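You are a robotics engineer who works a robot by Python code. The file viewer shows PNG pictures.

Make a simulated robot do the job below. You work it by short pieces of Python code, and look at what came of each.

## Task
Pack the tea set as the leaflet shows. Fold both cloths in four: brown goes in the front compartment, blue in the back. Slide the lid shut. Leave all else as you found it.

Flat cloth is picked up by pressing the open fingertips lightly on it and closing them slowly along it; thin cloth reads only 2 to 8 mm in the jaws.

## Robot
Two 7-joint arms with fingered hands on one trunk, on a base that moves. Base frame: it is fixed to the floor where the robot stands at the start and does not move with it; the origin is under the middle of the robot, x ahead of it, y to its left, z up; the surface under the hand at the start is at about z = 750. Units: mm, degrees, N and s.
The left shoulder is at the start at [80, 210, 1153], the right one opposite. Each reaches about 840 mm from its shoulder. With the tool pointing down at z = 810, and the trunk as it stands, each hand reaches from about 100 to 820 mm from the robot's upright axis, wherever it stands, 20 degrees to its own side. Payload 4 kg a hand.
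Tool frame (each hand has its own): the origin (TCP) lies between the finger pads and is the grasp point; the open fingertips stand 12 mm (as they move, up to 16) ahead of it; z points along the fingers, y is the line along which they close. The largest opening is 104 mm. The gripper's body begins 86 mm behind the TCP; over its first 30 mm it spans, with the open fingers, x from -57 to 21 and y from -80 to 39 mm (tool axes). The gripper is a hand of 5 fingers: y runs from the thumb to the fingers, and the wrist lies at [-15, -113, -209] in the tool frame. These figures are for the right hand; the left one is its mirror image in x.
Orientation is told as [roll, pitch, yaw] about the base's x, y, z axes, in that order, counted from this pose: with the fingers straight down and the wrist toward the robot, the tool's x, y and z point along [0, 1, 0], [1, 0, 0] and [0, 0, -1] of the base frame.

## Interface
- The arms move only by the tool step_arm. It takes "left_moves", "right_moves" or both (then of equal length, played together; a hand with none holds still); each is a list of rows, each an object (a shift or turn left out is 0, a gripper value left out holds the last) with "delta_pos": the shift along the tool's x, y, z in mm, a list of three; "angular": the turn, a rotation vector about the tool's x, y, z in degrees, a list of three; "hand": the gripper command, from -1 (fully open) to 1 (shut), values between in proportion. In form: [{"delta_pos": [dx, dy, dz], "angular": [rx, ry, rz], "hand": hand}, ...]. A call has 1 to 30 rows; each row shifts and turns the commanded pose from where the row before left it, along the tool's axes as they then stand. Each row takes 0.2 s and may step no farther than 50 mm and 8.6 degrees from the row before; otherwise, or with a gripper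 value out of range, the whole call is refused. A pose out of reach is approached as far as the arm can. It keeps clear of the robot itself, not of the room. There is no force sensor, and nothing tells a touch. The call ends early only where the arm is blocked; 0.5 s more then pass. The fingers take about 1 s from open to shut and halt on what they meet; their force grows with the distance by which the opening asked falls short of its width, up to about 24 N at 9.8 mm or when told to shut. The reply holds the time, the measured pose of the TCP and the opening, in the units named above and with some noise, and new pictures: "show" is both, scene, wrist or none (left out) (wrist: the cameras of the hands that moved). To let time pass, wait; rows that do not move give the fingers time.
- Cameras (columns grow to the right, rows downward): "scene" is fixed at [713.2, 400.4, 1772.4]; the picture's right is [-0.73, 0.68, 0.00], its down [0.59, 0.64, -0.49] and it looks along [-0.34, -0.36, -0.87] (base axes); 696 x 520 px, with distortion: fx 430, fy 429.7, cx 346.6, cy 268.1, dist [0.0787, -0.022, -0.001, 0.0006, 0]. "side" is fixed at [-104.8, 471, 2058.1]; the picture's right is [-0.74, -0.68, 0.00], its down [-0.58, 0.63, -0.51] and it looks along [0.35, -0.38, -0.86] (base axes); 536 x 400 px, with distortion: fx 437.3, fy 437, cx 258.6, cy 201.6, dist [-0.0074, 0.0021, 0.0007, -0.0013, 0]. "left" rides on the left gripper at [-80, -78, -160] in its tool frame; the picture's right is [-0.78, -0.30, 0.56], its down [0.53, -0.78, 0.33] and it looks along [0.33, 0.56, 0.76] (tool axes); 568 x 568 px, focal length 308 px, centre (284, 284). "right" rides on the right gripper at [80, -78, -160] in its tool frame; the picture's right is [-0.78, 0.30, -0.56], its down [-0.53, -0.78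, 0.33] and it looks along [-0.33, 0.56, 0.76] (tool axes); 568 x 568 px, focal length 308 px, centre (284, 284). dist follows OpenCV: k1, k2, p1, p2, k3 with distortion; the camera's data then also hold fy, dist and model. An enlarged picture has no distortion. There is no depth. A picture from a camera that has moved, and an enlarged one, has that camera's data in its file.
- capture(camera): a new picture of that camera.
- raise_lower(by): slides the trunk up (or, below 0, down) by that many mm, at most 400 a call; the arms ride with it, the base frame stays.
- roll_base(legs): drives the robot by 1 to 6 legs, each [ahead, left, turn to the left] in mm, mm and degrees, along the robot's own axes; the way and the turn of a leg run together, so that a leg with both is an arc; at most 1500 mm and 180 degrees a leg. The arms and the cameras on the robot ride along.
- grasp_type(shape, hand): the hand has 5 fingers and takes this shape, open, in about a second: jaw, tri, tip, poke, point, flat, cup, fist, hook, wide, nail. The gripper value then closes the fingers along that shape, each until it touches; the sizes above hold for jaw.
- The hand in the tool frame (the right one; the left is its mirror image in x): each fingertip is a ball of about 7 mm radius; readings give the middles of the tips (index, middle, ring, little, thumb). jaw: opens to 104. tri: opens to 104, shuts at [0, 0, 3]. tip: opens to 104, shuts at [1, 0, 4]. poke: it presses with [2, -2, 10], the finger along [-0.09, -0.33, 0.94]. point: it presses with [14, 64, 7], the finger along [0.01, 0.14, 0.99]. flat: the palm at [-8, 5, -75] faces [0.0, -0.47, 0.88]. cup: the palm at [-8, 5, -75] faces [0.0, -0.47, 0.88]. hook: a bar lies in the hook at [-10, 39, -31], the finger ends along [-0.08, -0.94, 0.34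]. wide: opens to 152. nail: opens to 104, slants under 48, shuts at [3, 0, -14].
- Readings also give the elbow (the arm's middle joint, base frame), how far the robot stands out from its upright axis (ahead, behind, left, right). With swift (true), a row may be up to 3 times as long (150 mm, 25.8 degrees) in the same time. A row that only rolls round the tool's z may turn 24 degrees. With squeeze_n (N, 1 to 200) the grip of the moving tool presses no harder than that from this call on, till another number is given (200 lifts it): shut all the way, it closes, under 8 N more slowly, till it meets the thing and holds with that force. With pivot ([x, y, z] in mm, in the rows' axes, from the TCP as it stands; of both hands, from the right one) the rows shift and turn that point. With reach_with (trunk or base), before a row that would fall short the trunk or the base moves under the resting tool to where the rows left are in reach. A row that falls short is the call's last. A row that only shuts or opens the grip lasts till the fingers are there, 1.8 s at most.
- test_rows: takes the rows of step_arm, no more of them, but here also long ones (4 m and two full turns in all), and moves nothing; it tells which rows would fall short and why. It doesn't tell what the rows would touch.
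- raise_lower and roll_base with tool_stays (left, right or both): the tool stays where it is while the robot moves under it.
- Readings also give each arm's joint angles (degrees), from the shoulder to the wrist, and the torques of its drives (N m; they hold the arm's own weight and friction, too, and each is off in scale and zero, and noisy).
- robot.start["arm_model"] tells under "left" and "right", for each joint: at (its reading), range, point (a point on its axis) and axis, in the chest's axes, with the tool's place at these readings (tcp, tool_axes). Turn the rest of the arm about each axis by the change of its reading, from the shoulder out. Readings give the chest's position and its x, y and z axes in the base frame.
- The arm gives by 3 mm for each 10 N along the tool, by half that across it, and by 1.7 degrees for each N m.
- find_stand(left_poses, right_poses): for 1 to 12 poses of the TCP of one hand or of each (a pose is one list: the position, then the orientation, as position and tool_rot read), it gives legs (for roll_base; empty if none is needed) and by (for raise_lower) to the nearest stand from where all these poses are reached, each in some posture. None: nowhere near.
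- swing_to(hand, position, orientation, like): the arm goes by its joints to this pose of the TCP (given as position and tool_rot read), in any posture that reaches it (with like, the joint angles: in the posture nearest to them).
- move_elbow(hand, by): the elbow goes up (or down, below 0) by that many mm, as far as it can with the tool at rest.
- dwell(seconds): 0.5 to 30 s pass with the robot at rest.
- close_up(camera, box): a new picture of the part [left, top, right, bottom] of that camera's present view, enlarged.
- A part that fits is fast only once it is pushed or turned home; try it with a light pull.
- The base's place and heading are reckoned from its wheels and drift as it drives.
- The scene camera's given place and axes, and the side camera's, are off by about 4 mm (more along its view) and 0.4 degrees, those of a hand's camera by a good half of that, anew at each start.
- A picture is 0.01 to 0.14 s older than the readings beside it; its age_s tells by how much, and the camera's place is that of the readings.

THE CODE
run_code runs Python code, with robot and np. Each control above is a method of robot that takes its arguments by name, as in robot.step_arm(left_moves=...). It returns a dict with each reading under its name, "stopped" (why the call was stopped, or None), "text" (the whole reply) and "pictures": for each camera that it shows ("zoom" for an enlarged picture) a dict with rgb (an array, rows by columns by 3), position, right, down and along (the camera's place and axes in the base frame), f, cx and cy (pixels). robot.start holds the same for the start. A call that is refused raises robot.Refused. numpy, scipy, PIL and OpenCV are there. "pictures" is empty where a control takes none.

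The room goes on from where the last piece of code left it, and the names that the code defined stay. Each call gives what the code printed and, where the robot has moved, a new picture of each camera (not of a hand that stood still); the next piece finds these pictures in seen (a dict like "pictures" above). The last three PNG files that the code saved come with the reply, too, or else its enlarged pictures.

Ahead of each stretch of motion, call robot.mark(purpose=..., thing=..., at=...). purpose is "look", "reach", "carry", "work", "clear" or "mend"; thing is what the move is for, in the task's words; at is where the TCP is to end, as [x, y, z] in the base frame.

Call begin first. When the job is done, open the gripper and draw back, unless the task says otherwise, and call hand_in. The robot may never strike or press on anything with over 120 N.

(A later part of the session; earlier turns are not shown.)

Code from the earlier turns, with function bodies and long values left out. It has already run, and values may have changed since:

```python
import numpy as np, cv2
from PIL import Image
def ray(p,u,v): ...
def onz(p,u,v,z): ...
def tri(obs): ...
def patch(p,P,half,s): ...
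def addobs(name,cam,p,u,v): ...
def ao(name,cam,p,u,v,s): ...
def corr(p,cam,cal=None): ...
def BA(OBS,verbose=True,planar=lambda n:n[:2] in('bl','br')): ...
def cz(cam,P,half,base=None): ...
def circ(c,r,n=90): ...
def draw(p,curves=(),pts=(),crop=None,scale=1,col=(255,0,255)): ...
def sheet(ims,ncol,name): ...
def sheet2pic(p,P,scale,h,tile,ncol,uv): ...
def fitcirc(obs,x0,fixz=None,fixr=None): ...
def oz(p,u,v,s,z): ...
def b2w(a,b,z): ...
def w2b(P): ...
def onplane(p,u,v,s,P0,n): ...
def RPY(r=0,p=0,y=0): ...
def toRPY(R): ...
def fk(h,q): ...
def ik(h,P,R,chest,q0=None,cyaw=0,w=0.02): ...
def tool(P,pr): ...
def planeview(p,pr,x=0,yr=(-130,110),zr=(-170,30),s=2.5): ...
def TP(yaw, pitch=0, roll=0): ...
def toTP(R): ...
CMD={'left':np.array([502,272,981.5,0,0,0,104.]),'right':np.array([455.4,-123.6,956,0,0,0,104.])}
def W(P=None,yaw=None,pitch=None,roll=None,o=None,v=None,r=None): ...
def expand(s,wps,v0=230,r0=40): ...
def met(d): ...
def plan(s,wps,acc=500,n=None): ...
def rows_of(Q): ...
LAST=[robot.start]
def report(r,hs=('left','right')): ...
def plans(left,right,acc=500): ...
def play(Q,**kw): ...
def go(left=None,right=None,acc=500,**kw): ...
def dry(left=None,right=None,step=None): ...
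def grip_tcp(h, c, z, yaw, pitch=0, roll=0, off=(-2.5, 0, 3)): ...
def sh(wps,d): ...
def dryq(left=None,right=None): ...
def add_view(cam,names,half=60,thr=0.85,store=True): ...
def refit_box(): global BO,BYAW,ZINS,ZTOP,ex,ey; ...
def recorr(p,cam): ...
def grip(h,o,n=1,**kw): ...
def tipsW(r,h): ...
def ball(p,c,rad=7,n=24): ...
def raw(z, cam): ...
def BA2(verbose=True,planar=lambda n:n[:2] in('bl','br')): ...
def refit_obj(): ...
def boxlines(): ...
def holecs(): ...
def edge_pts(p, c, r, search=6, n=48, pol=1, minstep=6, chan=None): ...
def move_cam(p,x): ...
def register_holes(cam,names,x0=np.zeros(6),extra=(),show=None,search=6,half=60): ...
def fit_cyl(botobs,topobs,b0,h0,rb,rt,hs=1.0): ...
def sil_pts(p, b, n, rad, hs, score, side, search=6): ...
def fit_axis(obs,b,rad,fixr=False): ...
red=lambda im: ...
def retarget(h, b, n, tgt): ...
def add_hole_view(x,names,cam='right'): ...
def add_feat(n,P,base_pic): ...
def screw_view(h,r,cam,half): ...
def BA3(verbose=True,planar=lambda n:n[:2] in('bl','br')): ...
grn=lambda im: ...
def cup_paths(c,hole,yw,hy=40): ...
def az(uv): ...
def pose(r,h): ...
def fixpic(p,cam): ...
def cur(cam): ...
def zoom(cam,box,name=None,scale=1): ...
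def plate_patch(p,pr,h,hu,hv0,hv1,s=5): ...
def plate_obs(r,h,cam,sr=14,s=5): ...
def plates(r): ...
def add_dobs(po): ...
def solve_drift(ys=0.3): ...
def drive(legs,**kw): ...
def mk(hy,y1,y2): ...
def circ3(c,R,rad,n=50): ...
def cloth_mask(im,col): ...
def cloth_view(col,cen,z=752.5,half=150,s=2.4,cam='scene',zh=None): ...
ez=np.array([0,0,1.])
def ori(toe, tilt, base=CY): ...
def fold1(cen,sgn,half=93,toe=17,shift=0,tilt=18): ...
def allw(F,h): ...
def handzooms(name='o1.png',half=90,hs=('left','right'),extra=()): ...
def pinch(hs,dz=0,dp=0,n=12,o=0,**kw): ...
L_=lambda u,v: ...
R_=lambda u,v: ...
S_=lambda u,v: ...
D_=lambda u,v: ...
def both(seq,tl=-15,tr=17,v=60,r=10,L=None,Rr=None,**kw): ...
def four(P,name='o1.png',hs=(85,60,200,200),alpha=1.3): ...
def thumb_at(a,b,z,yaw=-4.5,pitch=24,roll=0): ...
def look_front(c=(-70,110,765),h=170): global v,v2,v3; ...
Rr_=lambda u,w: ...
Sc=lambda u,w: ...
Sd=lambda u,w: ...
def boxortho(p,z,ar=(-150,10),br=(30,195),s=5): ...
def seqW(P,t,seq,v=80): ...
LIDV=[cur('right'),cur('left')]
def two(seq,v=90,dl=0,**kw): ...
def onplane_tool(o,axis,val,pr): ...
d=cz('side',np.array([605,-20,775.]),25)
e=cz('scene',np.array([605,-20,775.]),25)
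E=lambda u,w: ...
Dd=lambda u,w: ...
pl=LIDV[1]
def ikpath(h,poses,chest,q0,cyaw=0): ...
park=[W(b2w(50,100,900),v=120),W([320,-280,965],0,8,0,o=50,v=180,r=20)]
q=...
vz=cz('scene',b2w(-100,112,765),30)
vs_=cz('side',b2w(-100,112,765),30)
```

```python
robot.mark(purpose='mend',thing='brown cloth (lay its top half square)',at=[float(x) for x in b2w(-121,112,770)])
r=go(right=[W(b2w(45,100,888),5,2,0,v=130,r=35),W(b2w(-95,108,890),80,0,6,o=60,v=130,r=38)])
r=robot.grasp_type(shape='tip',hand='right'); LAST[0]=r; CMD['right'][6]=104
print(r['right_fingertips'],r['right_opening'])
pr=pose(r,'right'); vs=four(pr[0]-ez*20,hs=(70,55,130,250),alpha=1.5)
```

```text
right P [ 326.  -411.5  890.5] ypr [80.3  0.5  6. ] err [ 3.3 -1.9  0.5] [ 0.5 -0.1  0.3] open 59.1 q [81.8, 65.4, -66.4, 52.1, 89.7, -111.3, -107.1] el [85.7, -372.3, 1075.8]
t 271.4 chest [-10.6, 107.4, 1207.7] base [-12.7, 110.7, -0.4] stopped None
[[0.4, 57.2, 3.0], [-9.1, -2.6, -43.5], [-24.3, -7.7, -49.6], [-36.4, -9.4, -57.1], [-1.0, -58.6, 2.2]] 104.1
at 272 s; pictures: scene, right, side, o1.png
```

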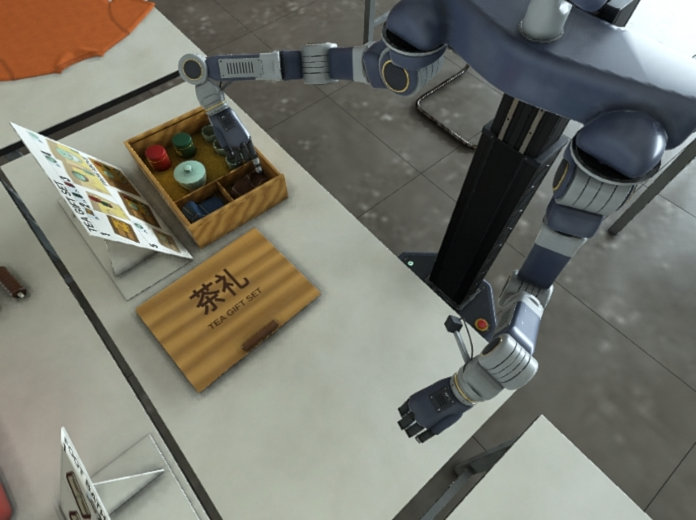

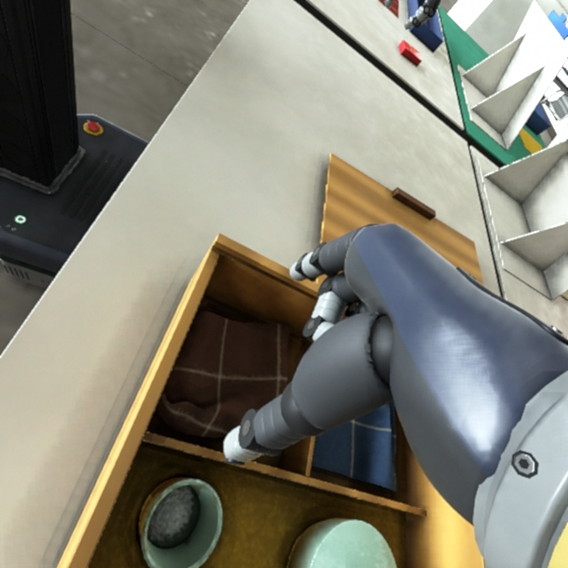

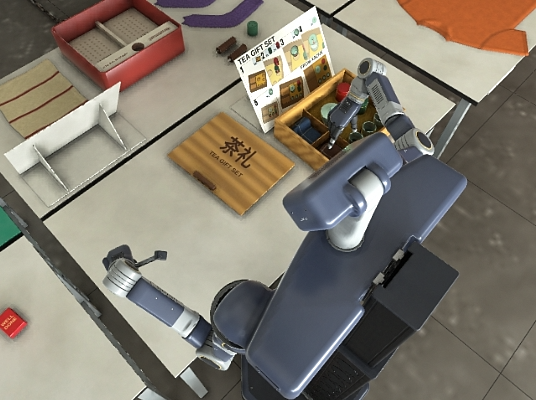

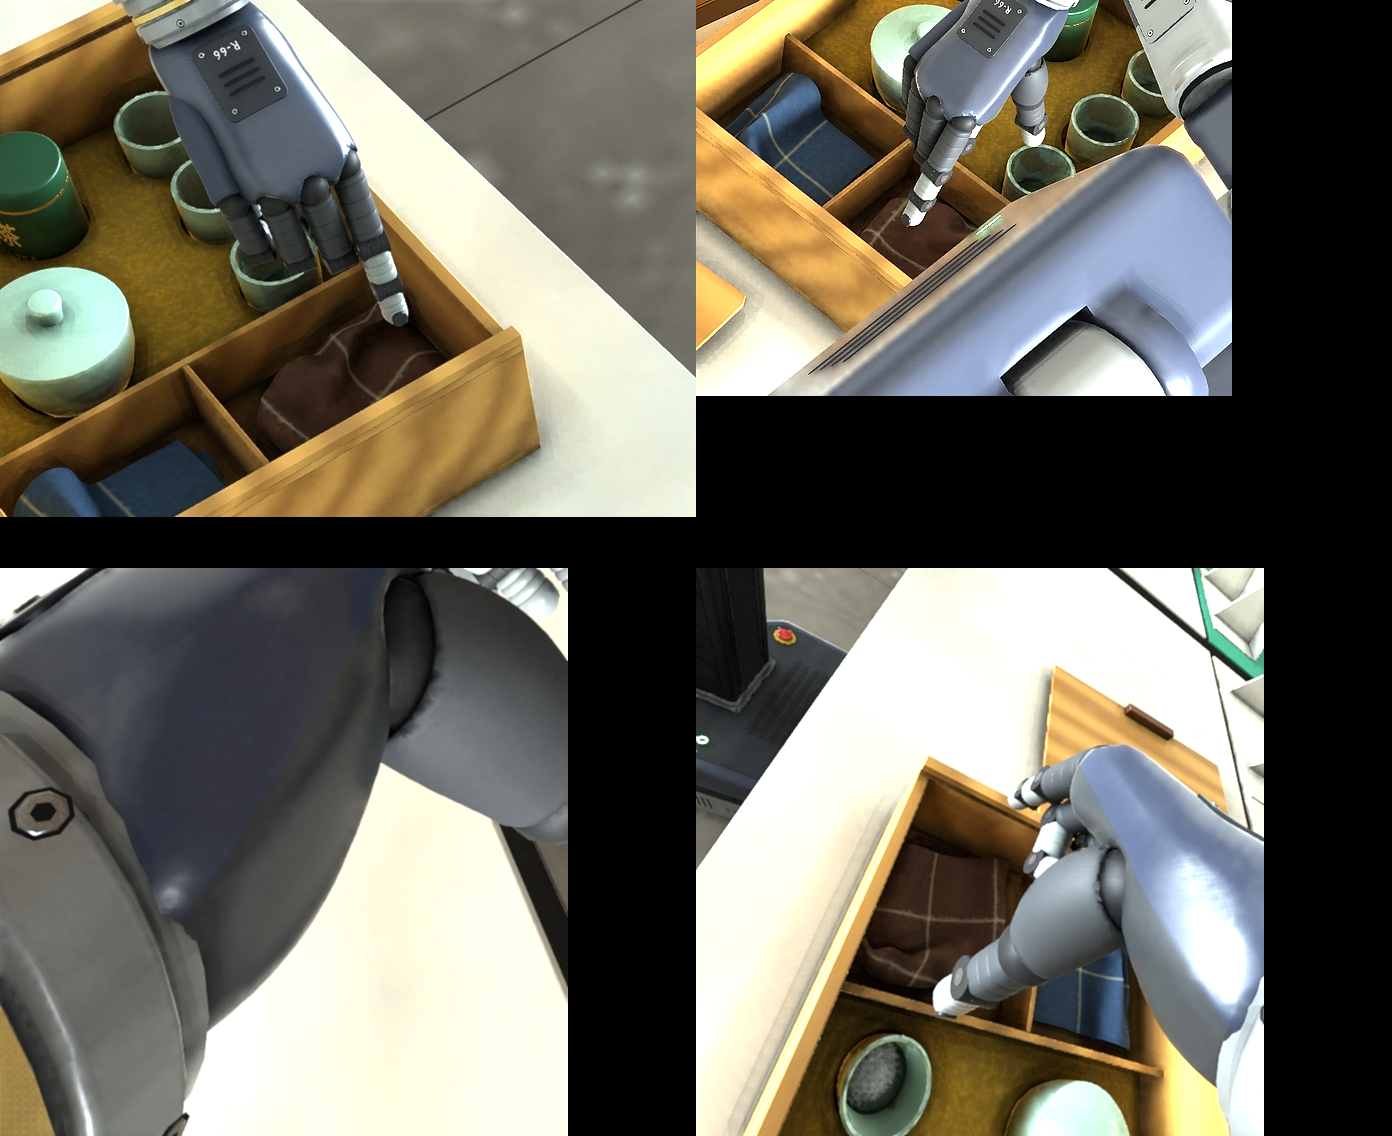

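```python
wp=[W(b2w(-116,114,850),85,0,10,o=26,v=70,r=20),W(b2w(-121,114,798),v=70)]
print(dryq(right=wp+[W(b2w(-122,114,766)),W(b2w(-90,126,812)),W(b2w(-92,126,775))]))
r=go(right=wp); tq={h:np.array(r[h+'_joint torques']) for h in CMD}
pr=pose(r,'right'); print(np.round(w2b(pr[0]),1),np.round([w2b(p) for p in tipsW(r,'right')],1))
vs=four(pr[0],hs=(45,40,130,150),alpha=1.7)
```

```text
15 rows: every row is in reach
right P [ 299.7 -402.9  796. ] ypr [85.1  0.3 10.2] err [ 2.4 -1.3 -2. ] [0.3 0.2 0.1] open 21.2 q [80.2, 61.4, -78.7, 43.7, 89.4, -104.2, -117.8] el [89.8, -362.6, 1062.1]
t 275.2 chest [-9.4, 108.8, 1207.7] base [-12.7, 110.7, -0.4] stopped None
[-118.5  112.9  796. ] [[-120.2  126.3  793.4]
 [-100.5  108.7  842.8]
 [ -84.4  105.1  847.5]
 [ -71.5  104.4  852. ]
 [-120.1   98.2  793.4]]
at 275 s; pictures: scene, right, side, o1.png
```

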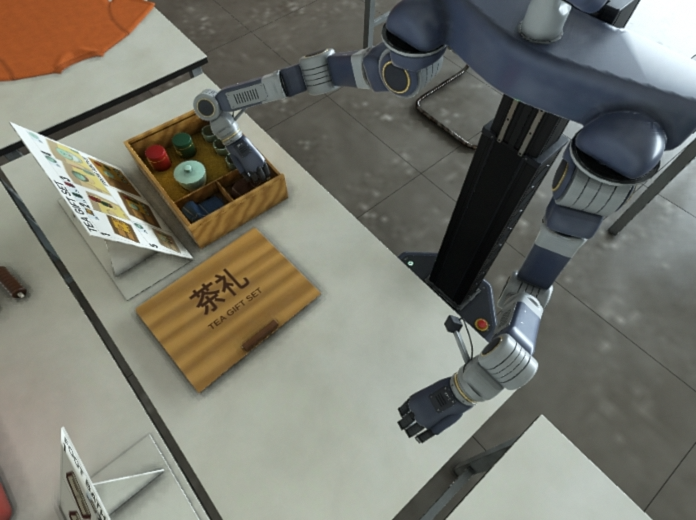

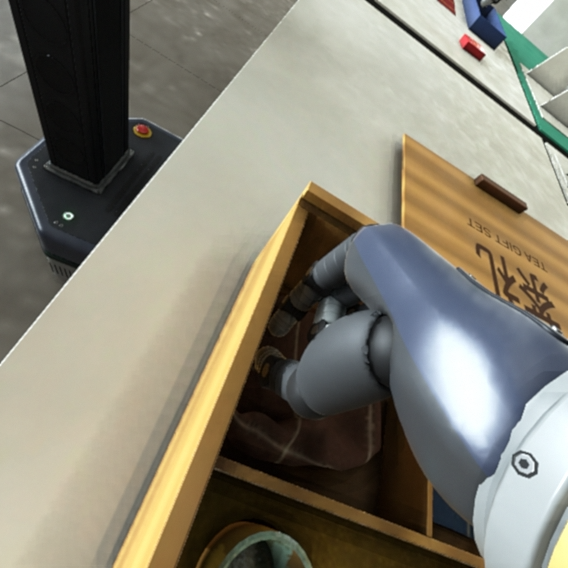

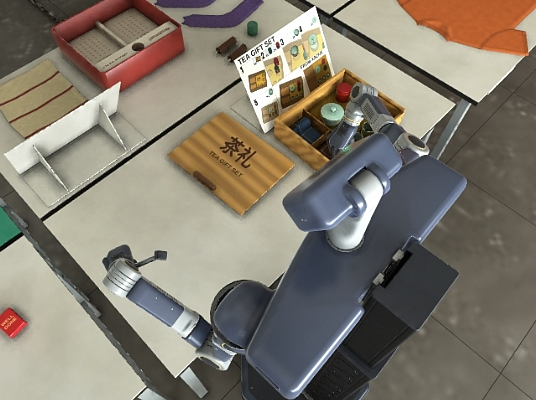

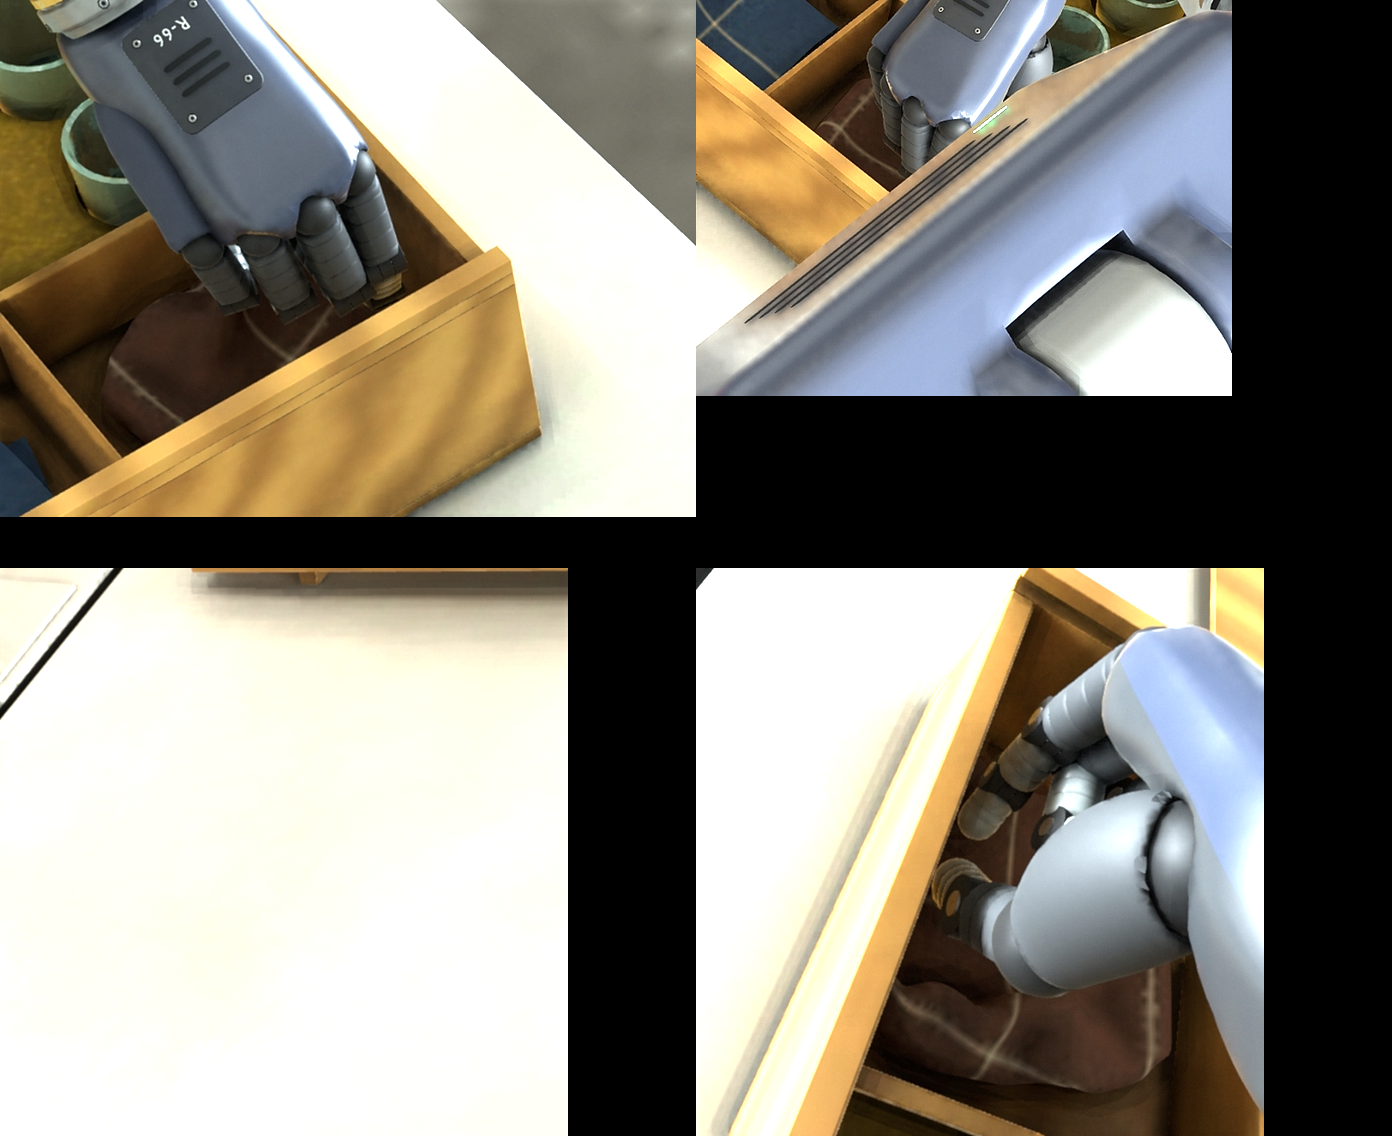

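```python
r=go(right=[W(b2w(-124,115,775),o=34,v=40),W(b2w(-124,115,765.5),v=20)])
pr=pose(r,'right'); print(np.round(w2b(pr[0]),1),np.round([w2b(p) for p in tipsW(r,'right')[[0,4]]],1),np.array(r['right_joint torques'])-tq['right'],r['right_fingertips'])
vs=four(pr[0],hs=(45,40,130,150),alpha=1.7)
```

```text
right P [ 295.9 -400.3  769.4] ypr [85.1  0.2 10.1] err [1.5 0.  3.9] [0.2 0.1 0.1] open 35.5 q [78.9, 59.2, -78.9, 40.0, 87.7, -101.7, -121.0] el [94.4, -354.6, 1049.8]
t 276.6 chest [-9.5, 109.1, 1206.9] base [-12.7, 110.7, -0.4] stopped None
[-122.5  115.1  769.4] [[-123.8  139.6  765.7]
 [-123.5   91.4  766.2]] [-0.3 -4.4 -1.5 -1.1 -0.5  0.4 -0.1] [[0.8, 24.4, 4.0], [-8.8, -4.3, -46.0], [-25.2, -7.1, -55.7], [-37.3, -7.3, -61.3], [0.2, -23.8, 3.2]]
at 277 s; pictures: scene, right, side, o1.png
```

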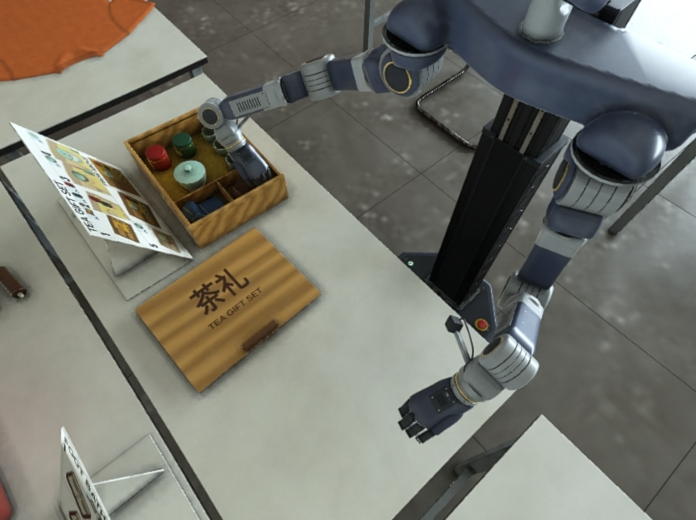

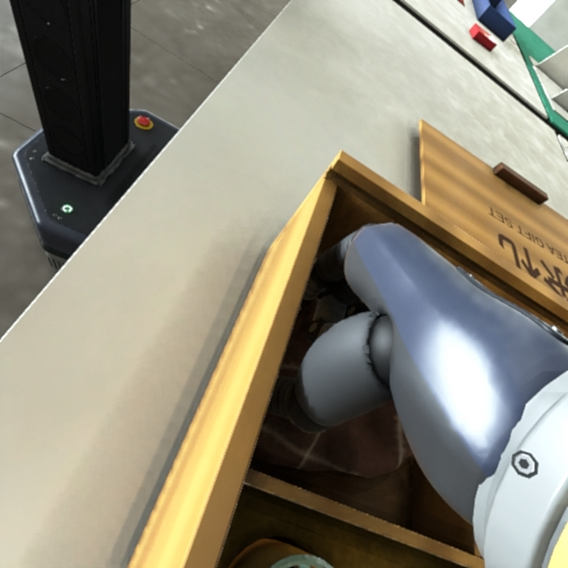

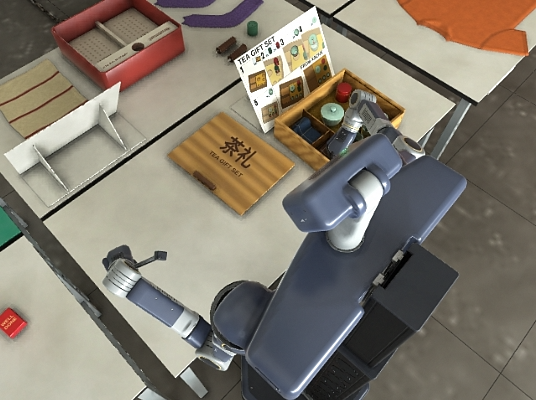

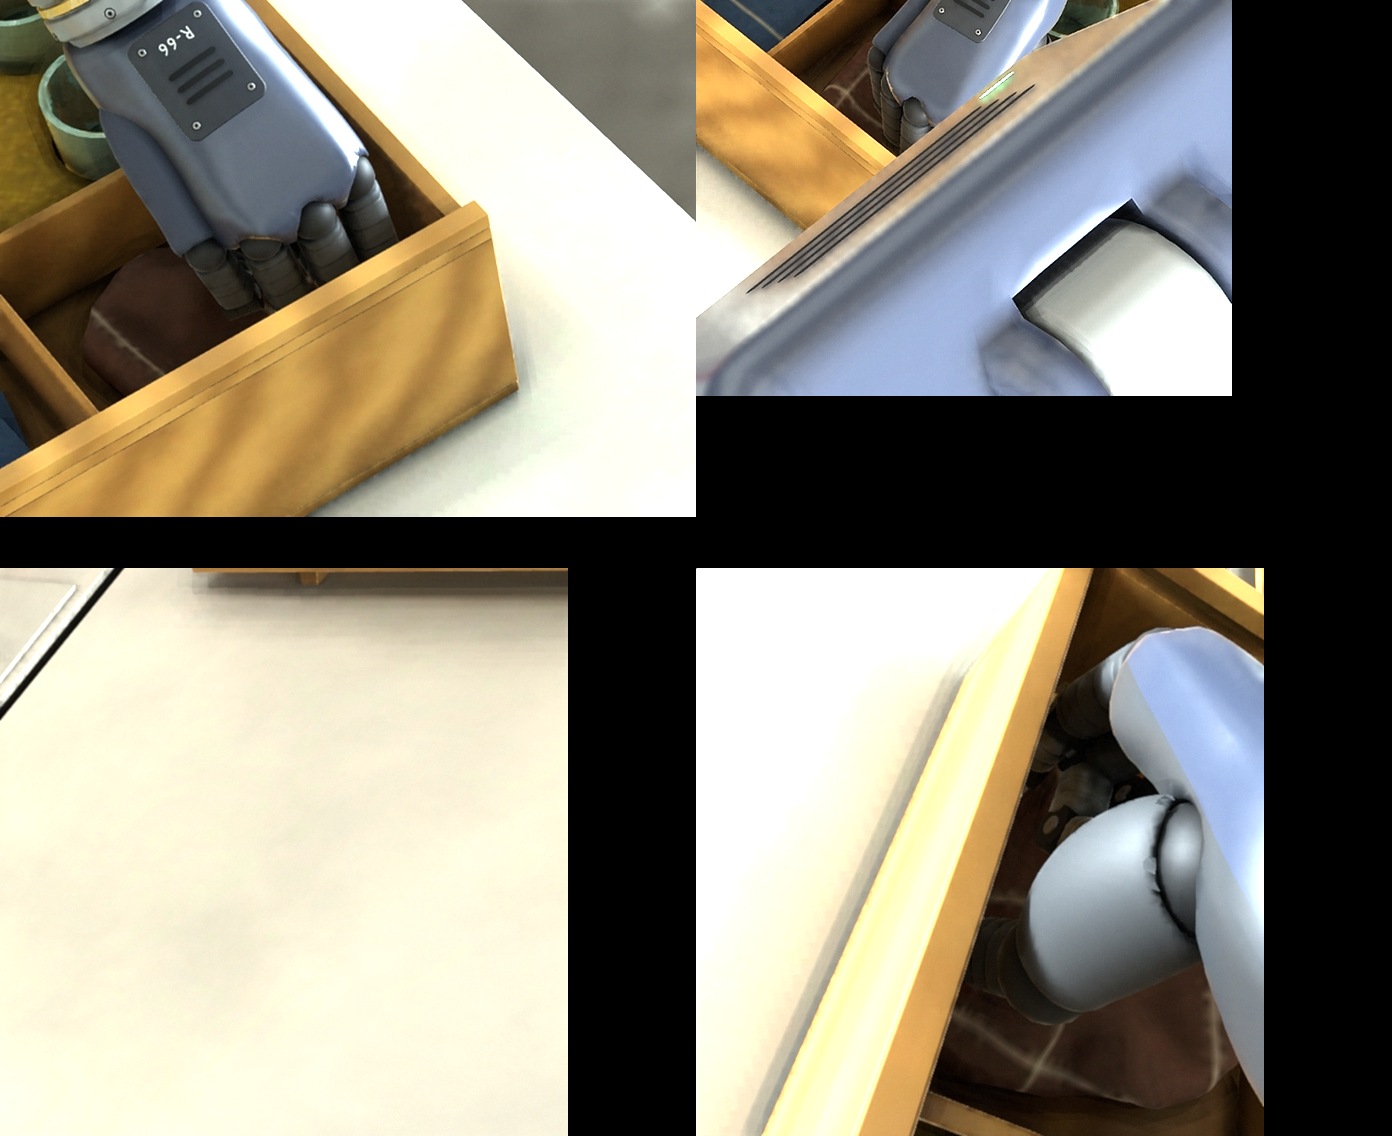

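```python
robot.mark(purpose='mend',thing='brown cloth (lay its top half square)',at=[float(x) for x in b2w(-104,121,800)])
r=pinch(['right'],dz=1,n=10,o=0,squeeze_n=10)
r=go(right=[W(b2w(-124,115,772),v=10),W(b2w(-112,119,797),v=45)])
print(r['right_fingertips'])
pr=pose(r,'right'); vs=four(b2w(-80,114,775),hs=(45,40,130,170),alpha=1.9)
```

```text
right P [ 295.7 -400.3  768.6] ypr [85.1  0.3 10.2] err [1.3 0.  2.1] [0.3 0.2 0.1] open 12.1 q [78.7, 59.1, -78.9, 39.6, 87.7, -101.8, -121.2] el [95.4, -353.1, 1049.9]
t 279.6 chest [-9.5, 108.8, 1206.7] base [-12.7, 110.7, -0.4] stopped None
right [[1.3, 8.6, 2.2], [-8.4, -2.4, -59.1], [-24.8, -4.9, -65.4], [-37.2, -5.9, -69.4], [0.7, -8.6, 1.7]] [-0.2 -1.3 -0.8 -0.2 -0.2  0.4 -0.1] [759.7 818.3 821.5 823.3 760. ]
right P [ 307.1 -398.4  795.4] ypr [85.1  0.3 10.2] err [ 0.4 -1.1 -1.6] [0.3 0.2 0.1] open 9.0 q [78.8, 60.8, -77.1, 43.3, 88.3, -104.2, -117.1] el [93.6, -360.3, 1056.9]
t 281.8 chest [-9.1, 107.3, 1206.7] base [-12.7, 110.7, -0.4] stopped None
[[2.0, 6.6, 2.5], [-8.4, -2.4, -59.1], [-24.8, -4.9, -65.4], [-37.2, -5.9, -69.4], [1.9, -9.4, 1.8]]
at 282 s; pictures: scene, right, side, o1.png
```

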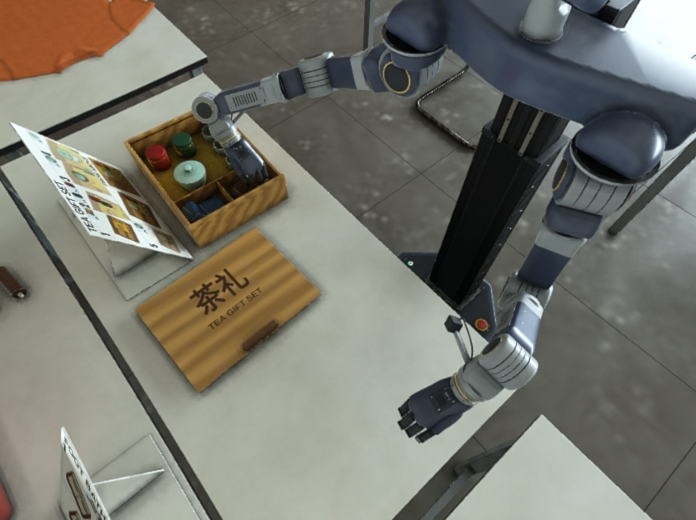

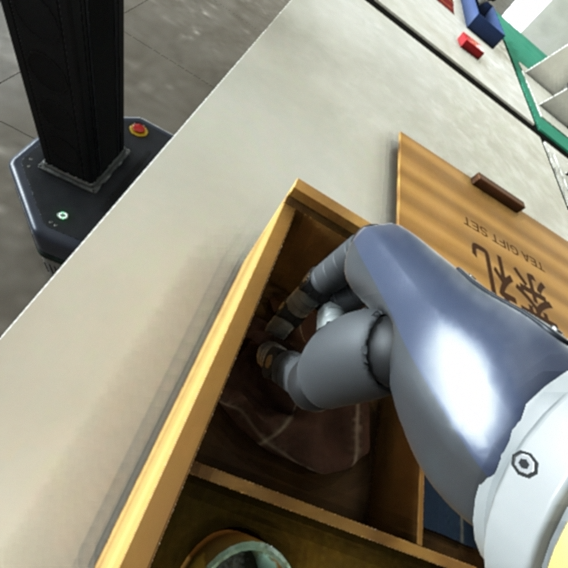

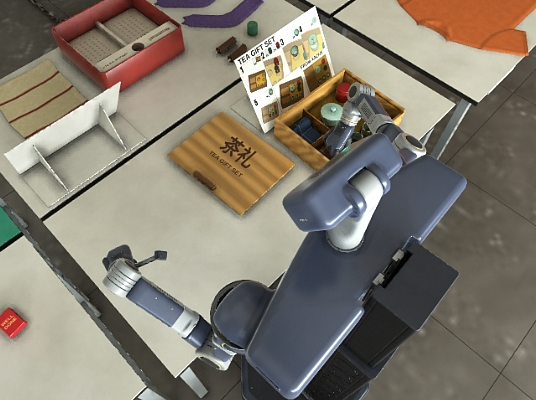

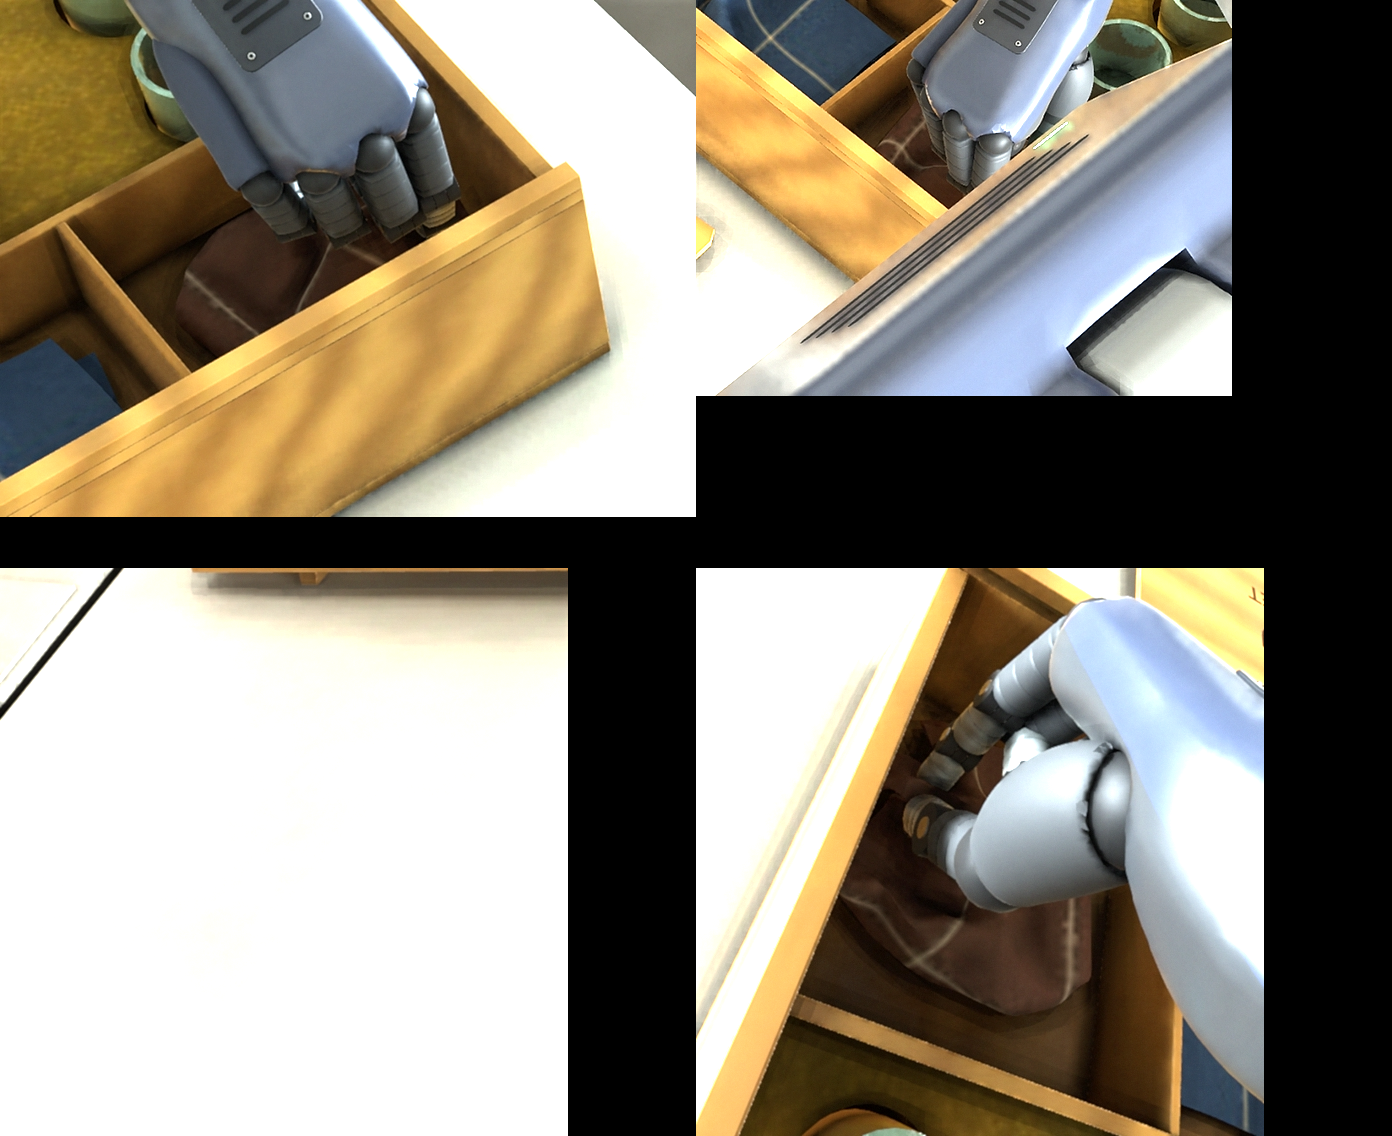

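```python
v=cz('right',b2w(-85,110,775),120)
g=(255*(np.clip(v['rgb']/255*2.5,0,1))**0.75).astype(np.uint8)
Image.fromarray(cv2.resize(g,None,fx=1.7,fy=1.7,interpolation=cv2.INTER_CUBIC)).save('o1.png')
```

```text
at 282 s; pictures: o1.png
```

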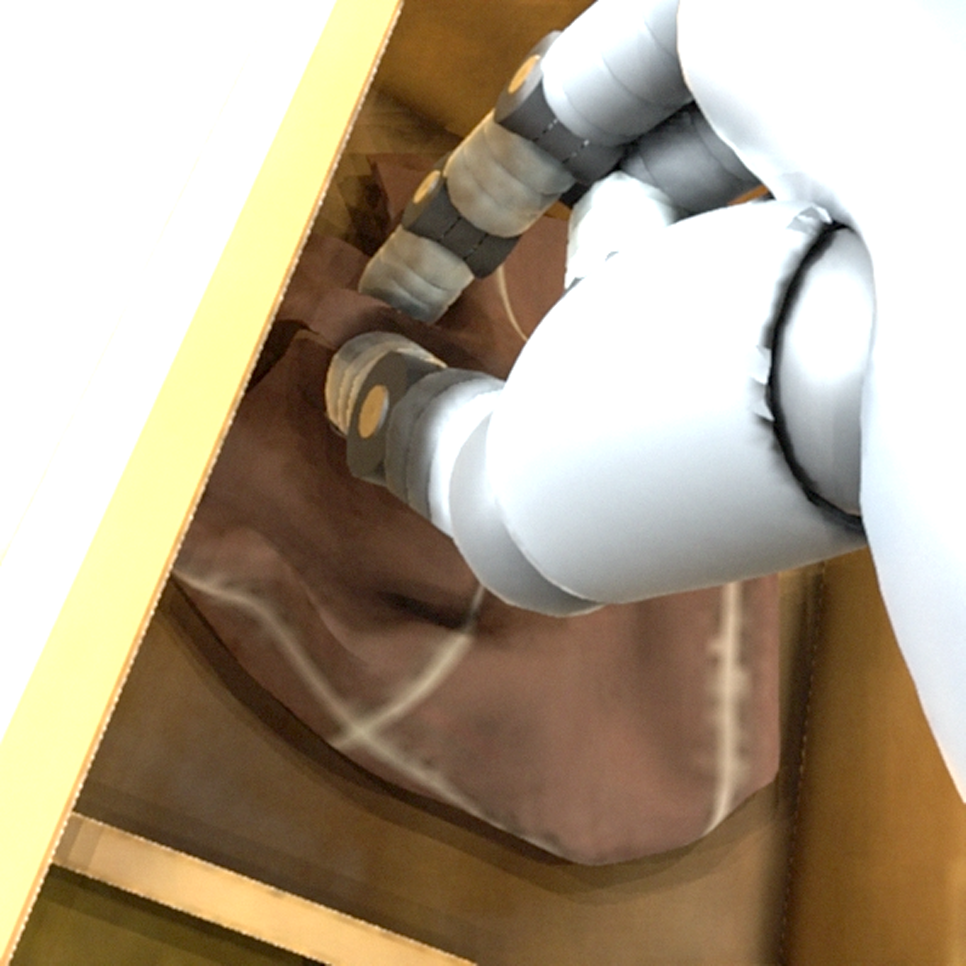

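```python
for n,(u,w),z in [('L4 corner',(343,154),758),('L3 corner',(374,160),759),('L3 end',(388,222),759),('outline1',(240,665),758),('outline2',(400,790),758),('outline3',(600,865),760),('outline3',(600,865),772),('crease',(778,700),766),('tube cross',(355,735),778),('tube tip',(175,575),790),('mid line',(728,700),776)]:
    print(n,np.round(w2b(onz(v,u/1.7,w/1.7,z)),1))
print(np.round(w2b(v['position'])))
print(np.round(w2b(tri([S_(298,312),D_(893,147)])[0]),1))
```

```text
L4 corner [-121.7  165.6  758. ]
L3 corner [-115.7  167.   759. ]
L3 end [-108.7  156.1  759. ]
outline1 [-106.2   74.4  758. ]
outline2 [-74.6  66.5 758. ]
outline3 [-38.2  67.  760. ]
outline3 [-45.3  65.6 772. ]
crease [-12.5 101.4 766. ]
tube cross [-91.8  68.6 778. ]
tube tip [-127.1   76.6  790. ]
mid line [-29.7  95.1 776. ]
[-160.   43.  964.]
[-46.6 144.2 806.8]
at 282 s; pictures: none, as the robot has not moved
```

```python
r=go(right=[W(b2w(-88,122,818),85,0,8,v=40)])
def bright(v,s=1.7,k=2.5): return cv2.resize((255*(np.clip(v['rgb']/255*k,0,1))**0.75).astype(np.uint8),None,fx=s,fy=s,interpolation=cv2.INTER_CUBIC)
v=cz('right',b2w(-80,110,778),120); v2=cz('scene',b2w(-70,110,778),32)
sheet([bright(v),bright(v2,1.3,1.8)],2,'o1.png')
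```

```text
right P [ 331.6 -397.1  816.3] ypr [85.   0.1  8.2] err [ 0.8 -0.9 -1.7] [ 0.1  0.2 -0. ] open 9.0 q [76.8, 63.0, -76.3, 43.9, 90.9, -104.0, -115.3] el [106.8, -361.8, 1067.1]
t 283.1 chest [-8.9, 107.4, 1207.2] base [-12.7, 110.7, -0.4] stopped None
at 284 s; pictures: scene, right, side, o1.png
```

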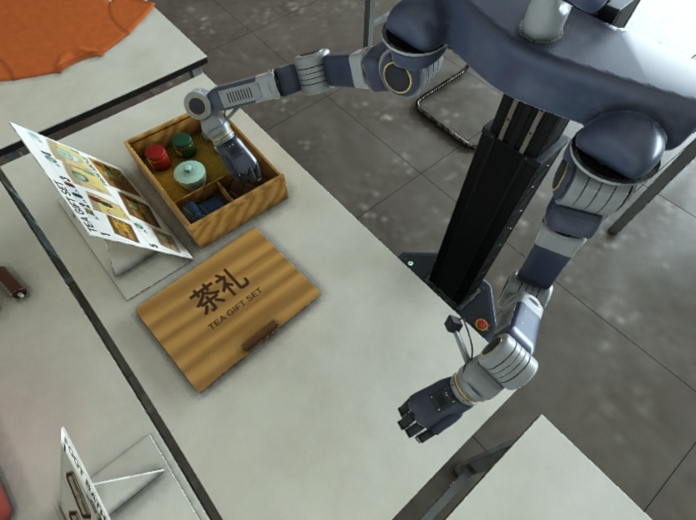

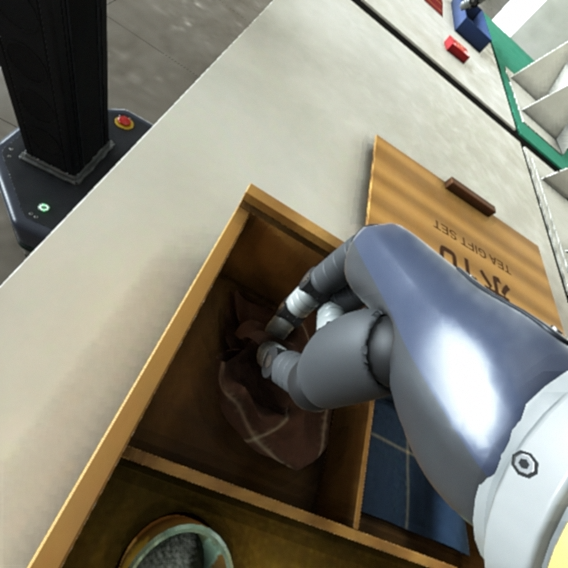

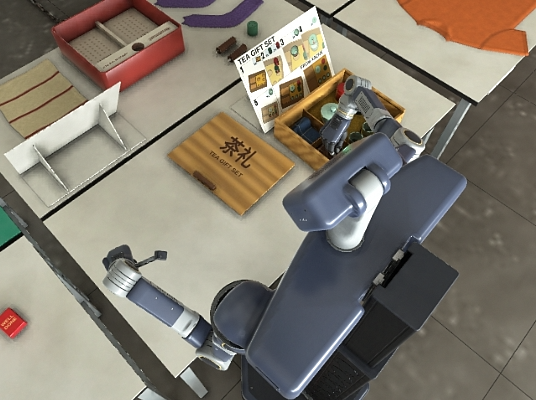

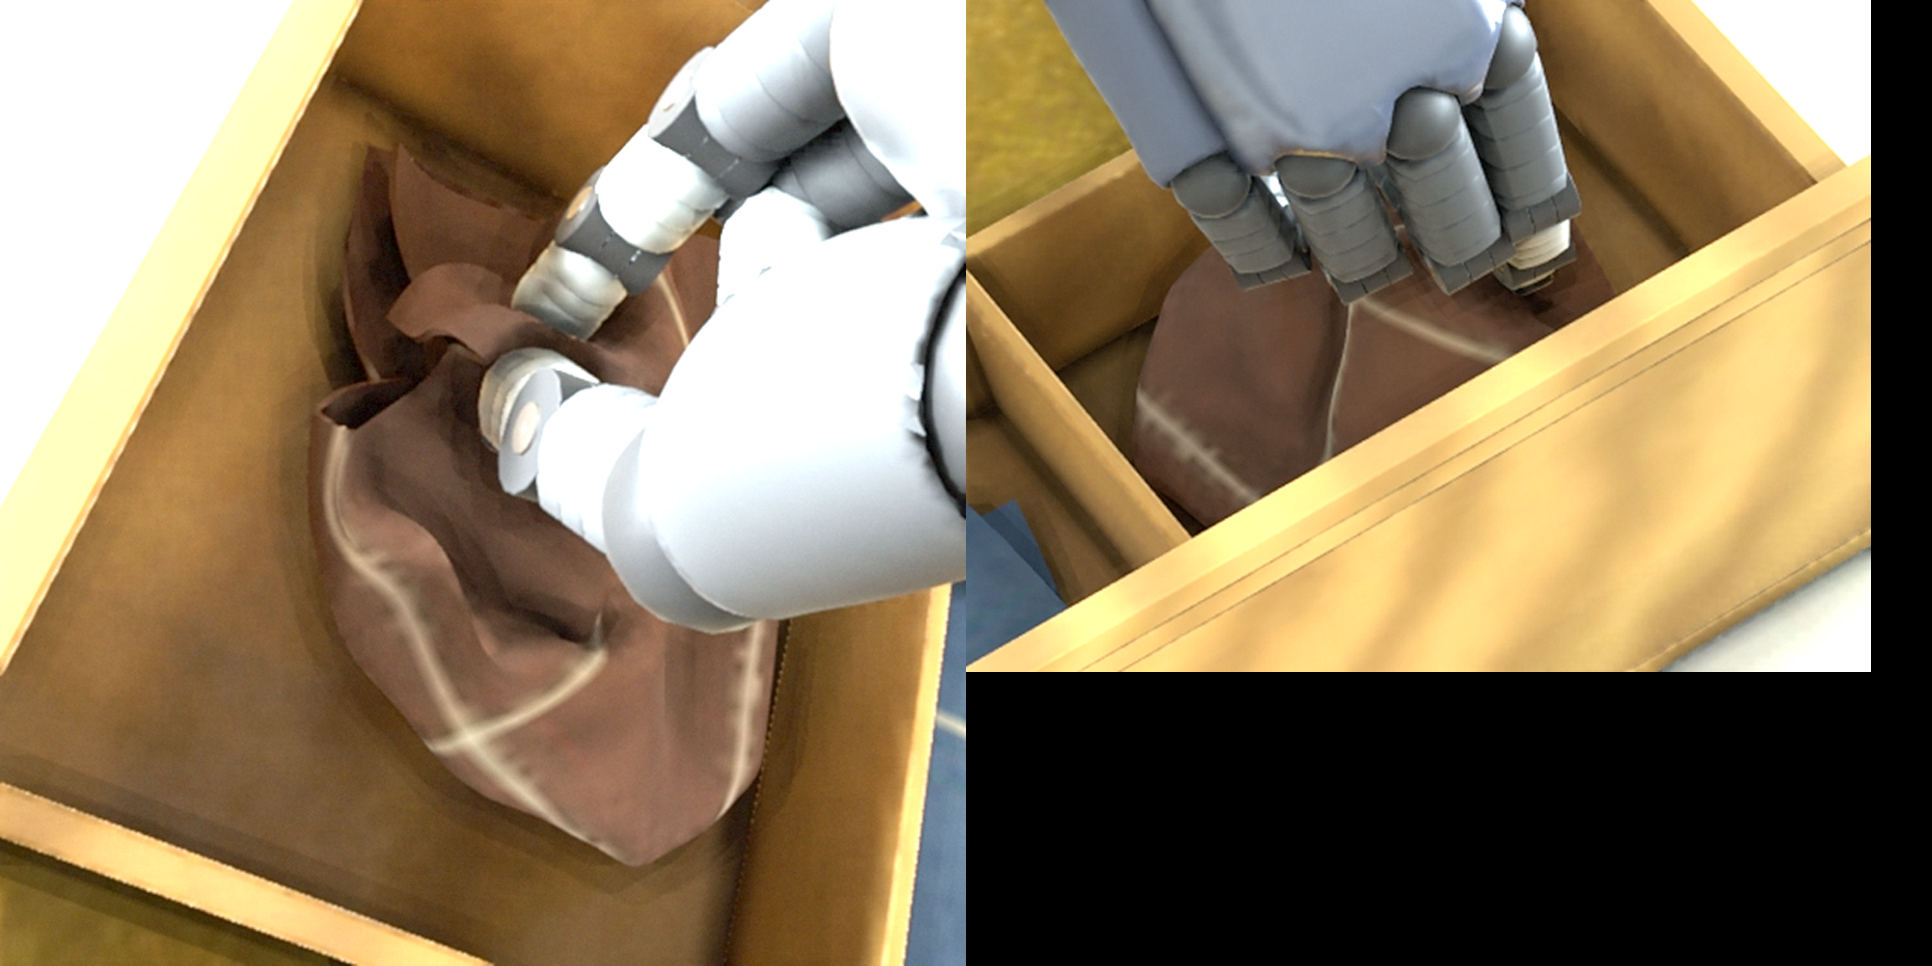

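```python
for n,(u,w),z in [('L4 corner',(368,146),758),('L3 corner',(400,145),760),('L4 end',(345,280),758),('L4 line',(375,380),758),('L3 end',(405,270),760),('outline1',(340,640),760),('outline2',(470,790),760),('outline3',(640,865),768),('crease',(775,650),768),('tube cross',(468,738),785),('tube tip',(340,428),805),('mid line',(745,720),778),('ridge end',(390,318),818),('top edge',(430,268),805)]:
    print(n,np.round(w2b(onz(v,u/1.7,w/1.7,z)),1))
print(np.round(w2b(v['position'])))
```

```text
L4 corner [-118.5  170.4  758. ]
L3 corner [-112.8  173.   760. ]
L4 end [-111.2  142.   758. ]
L4 line [-98.  126.6 758. ]
L3 end [-101.5  148.6  760. ]
outline1 [-86.4  82.3 760. ]
outline2 [-55.7  68.7 760. ]
outline3 [-25.3  67.  768. ]
crease [ -7.7 109.3 768. ]
tube cross [-68.1  72.6 785. ]
tube tip [-109.   101.1  805. ]
mid line [-17.1  93.1 778. ]
ridge end [-111.   114.3  818. ]
top edge [-105.9  130.2  805. ]
[-141.   46.  983.]
at 284 s; pictures: none, as the robot has not moved
```

```python
robot.mark(purpose='mend',thing='brown cloth (lay its top half square)',at=[float(x) for x in b2w(-92,132,778)])
r=go(right=[W(b2w(-90,130,798),85,5,5,v=40),W(b2w(-92,133,779),85,7,3,v=30)])
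end=b2w(-75,112,850)
robot.mark(purpose='clear',thing='brown cloth',at=[float(x) for x in end])
r=go(right=[W(b2w(-92,120,783),85,4,3,o=36,v=16),W(b2w(-88,114,815),v=60),W(end,60,0,0,o=40,v=70,r=25)])
v=cz('right',b2w(-70,112,768),120); v2=cz('scene',b2w(-70,110,770),32)
sheet([bright(v),bright(v2,1.3,1.8)],2,'o1.png')
vz=cz('right',b2w(-70,114,765),170)
Image.fromarray(cv2.convertScaleAbs(boxortho(vz,762),alpha=2.4)).save('o2.png')
```

```text
right P [ 328.  -384.7  777.4] ypr [85.2  7.2  3.4] err [ 0.3  0.2 -1.6] [0.2 0.4 0.2] open 9.0 q [76.0, 58.6, -73.9, 35.9, 92.5, -102.8, -125.8] el [105.1, -351.1, 1042.7]
t 285.5 chest [-9.1, 107.3, 1207.2] base [-12.7, 110.7, -0.4] stopped None
right P [ 343.2 -406.8  848.3] ypr [60.3  0.2  0. ] err [ 0.2  0.4 -1.7] [ 0.2 -0.1  0.3] open 40.9 q [90.4, 58.8, -70.0, 60.7, 90.6, -93.8, -94.7] el [42.6, -352.3, 1045.8]
t 291.0 chest [-9.4, 107.3, 1207.1] base [-12.7, 110.7, -0.4] stopped None
at 291 s; pictures: scene, right, side, o1.png, o2.png
```

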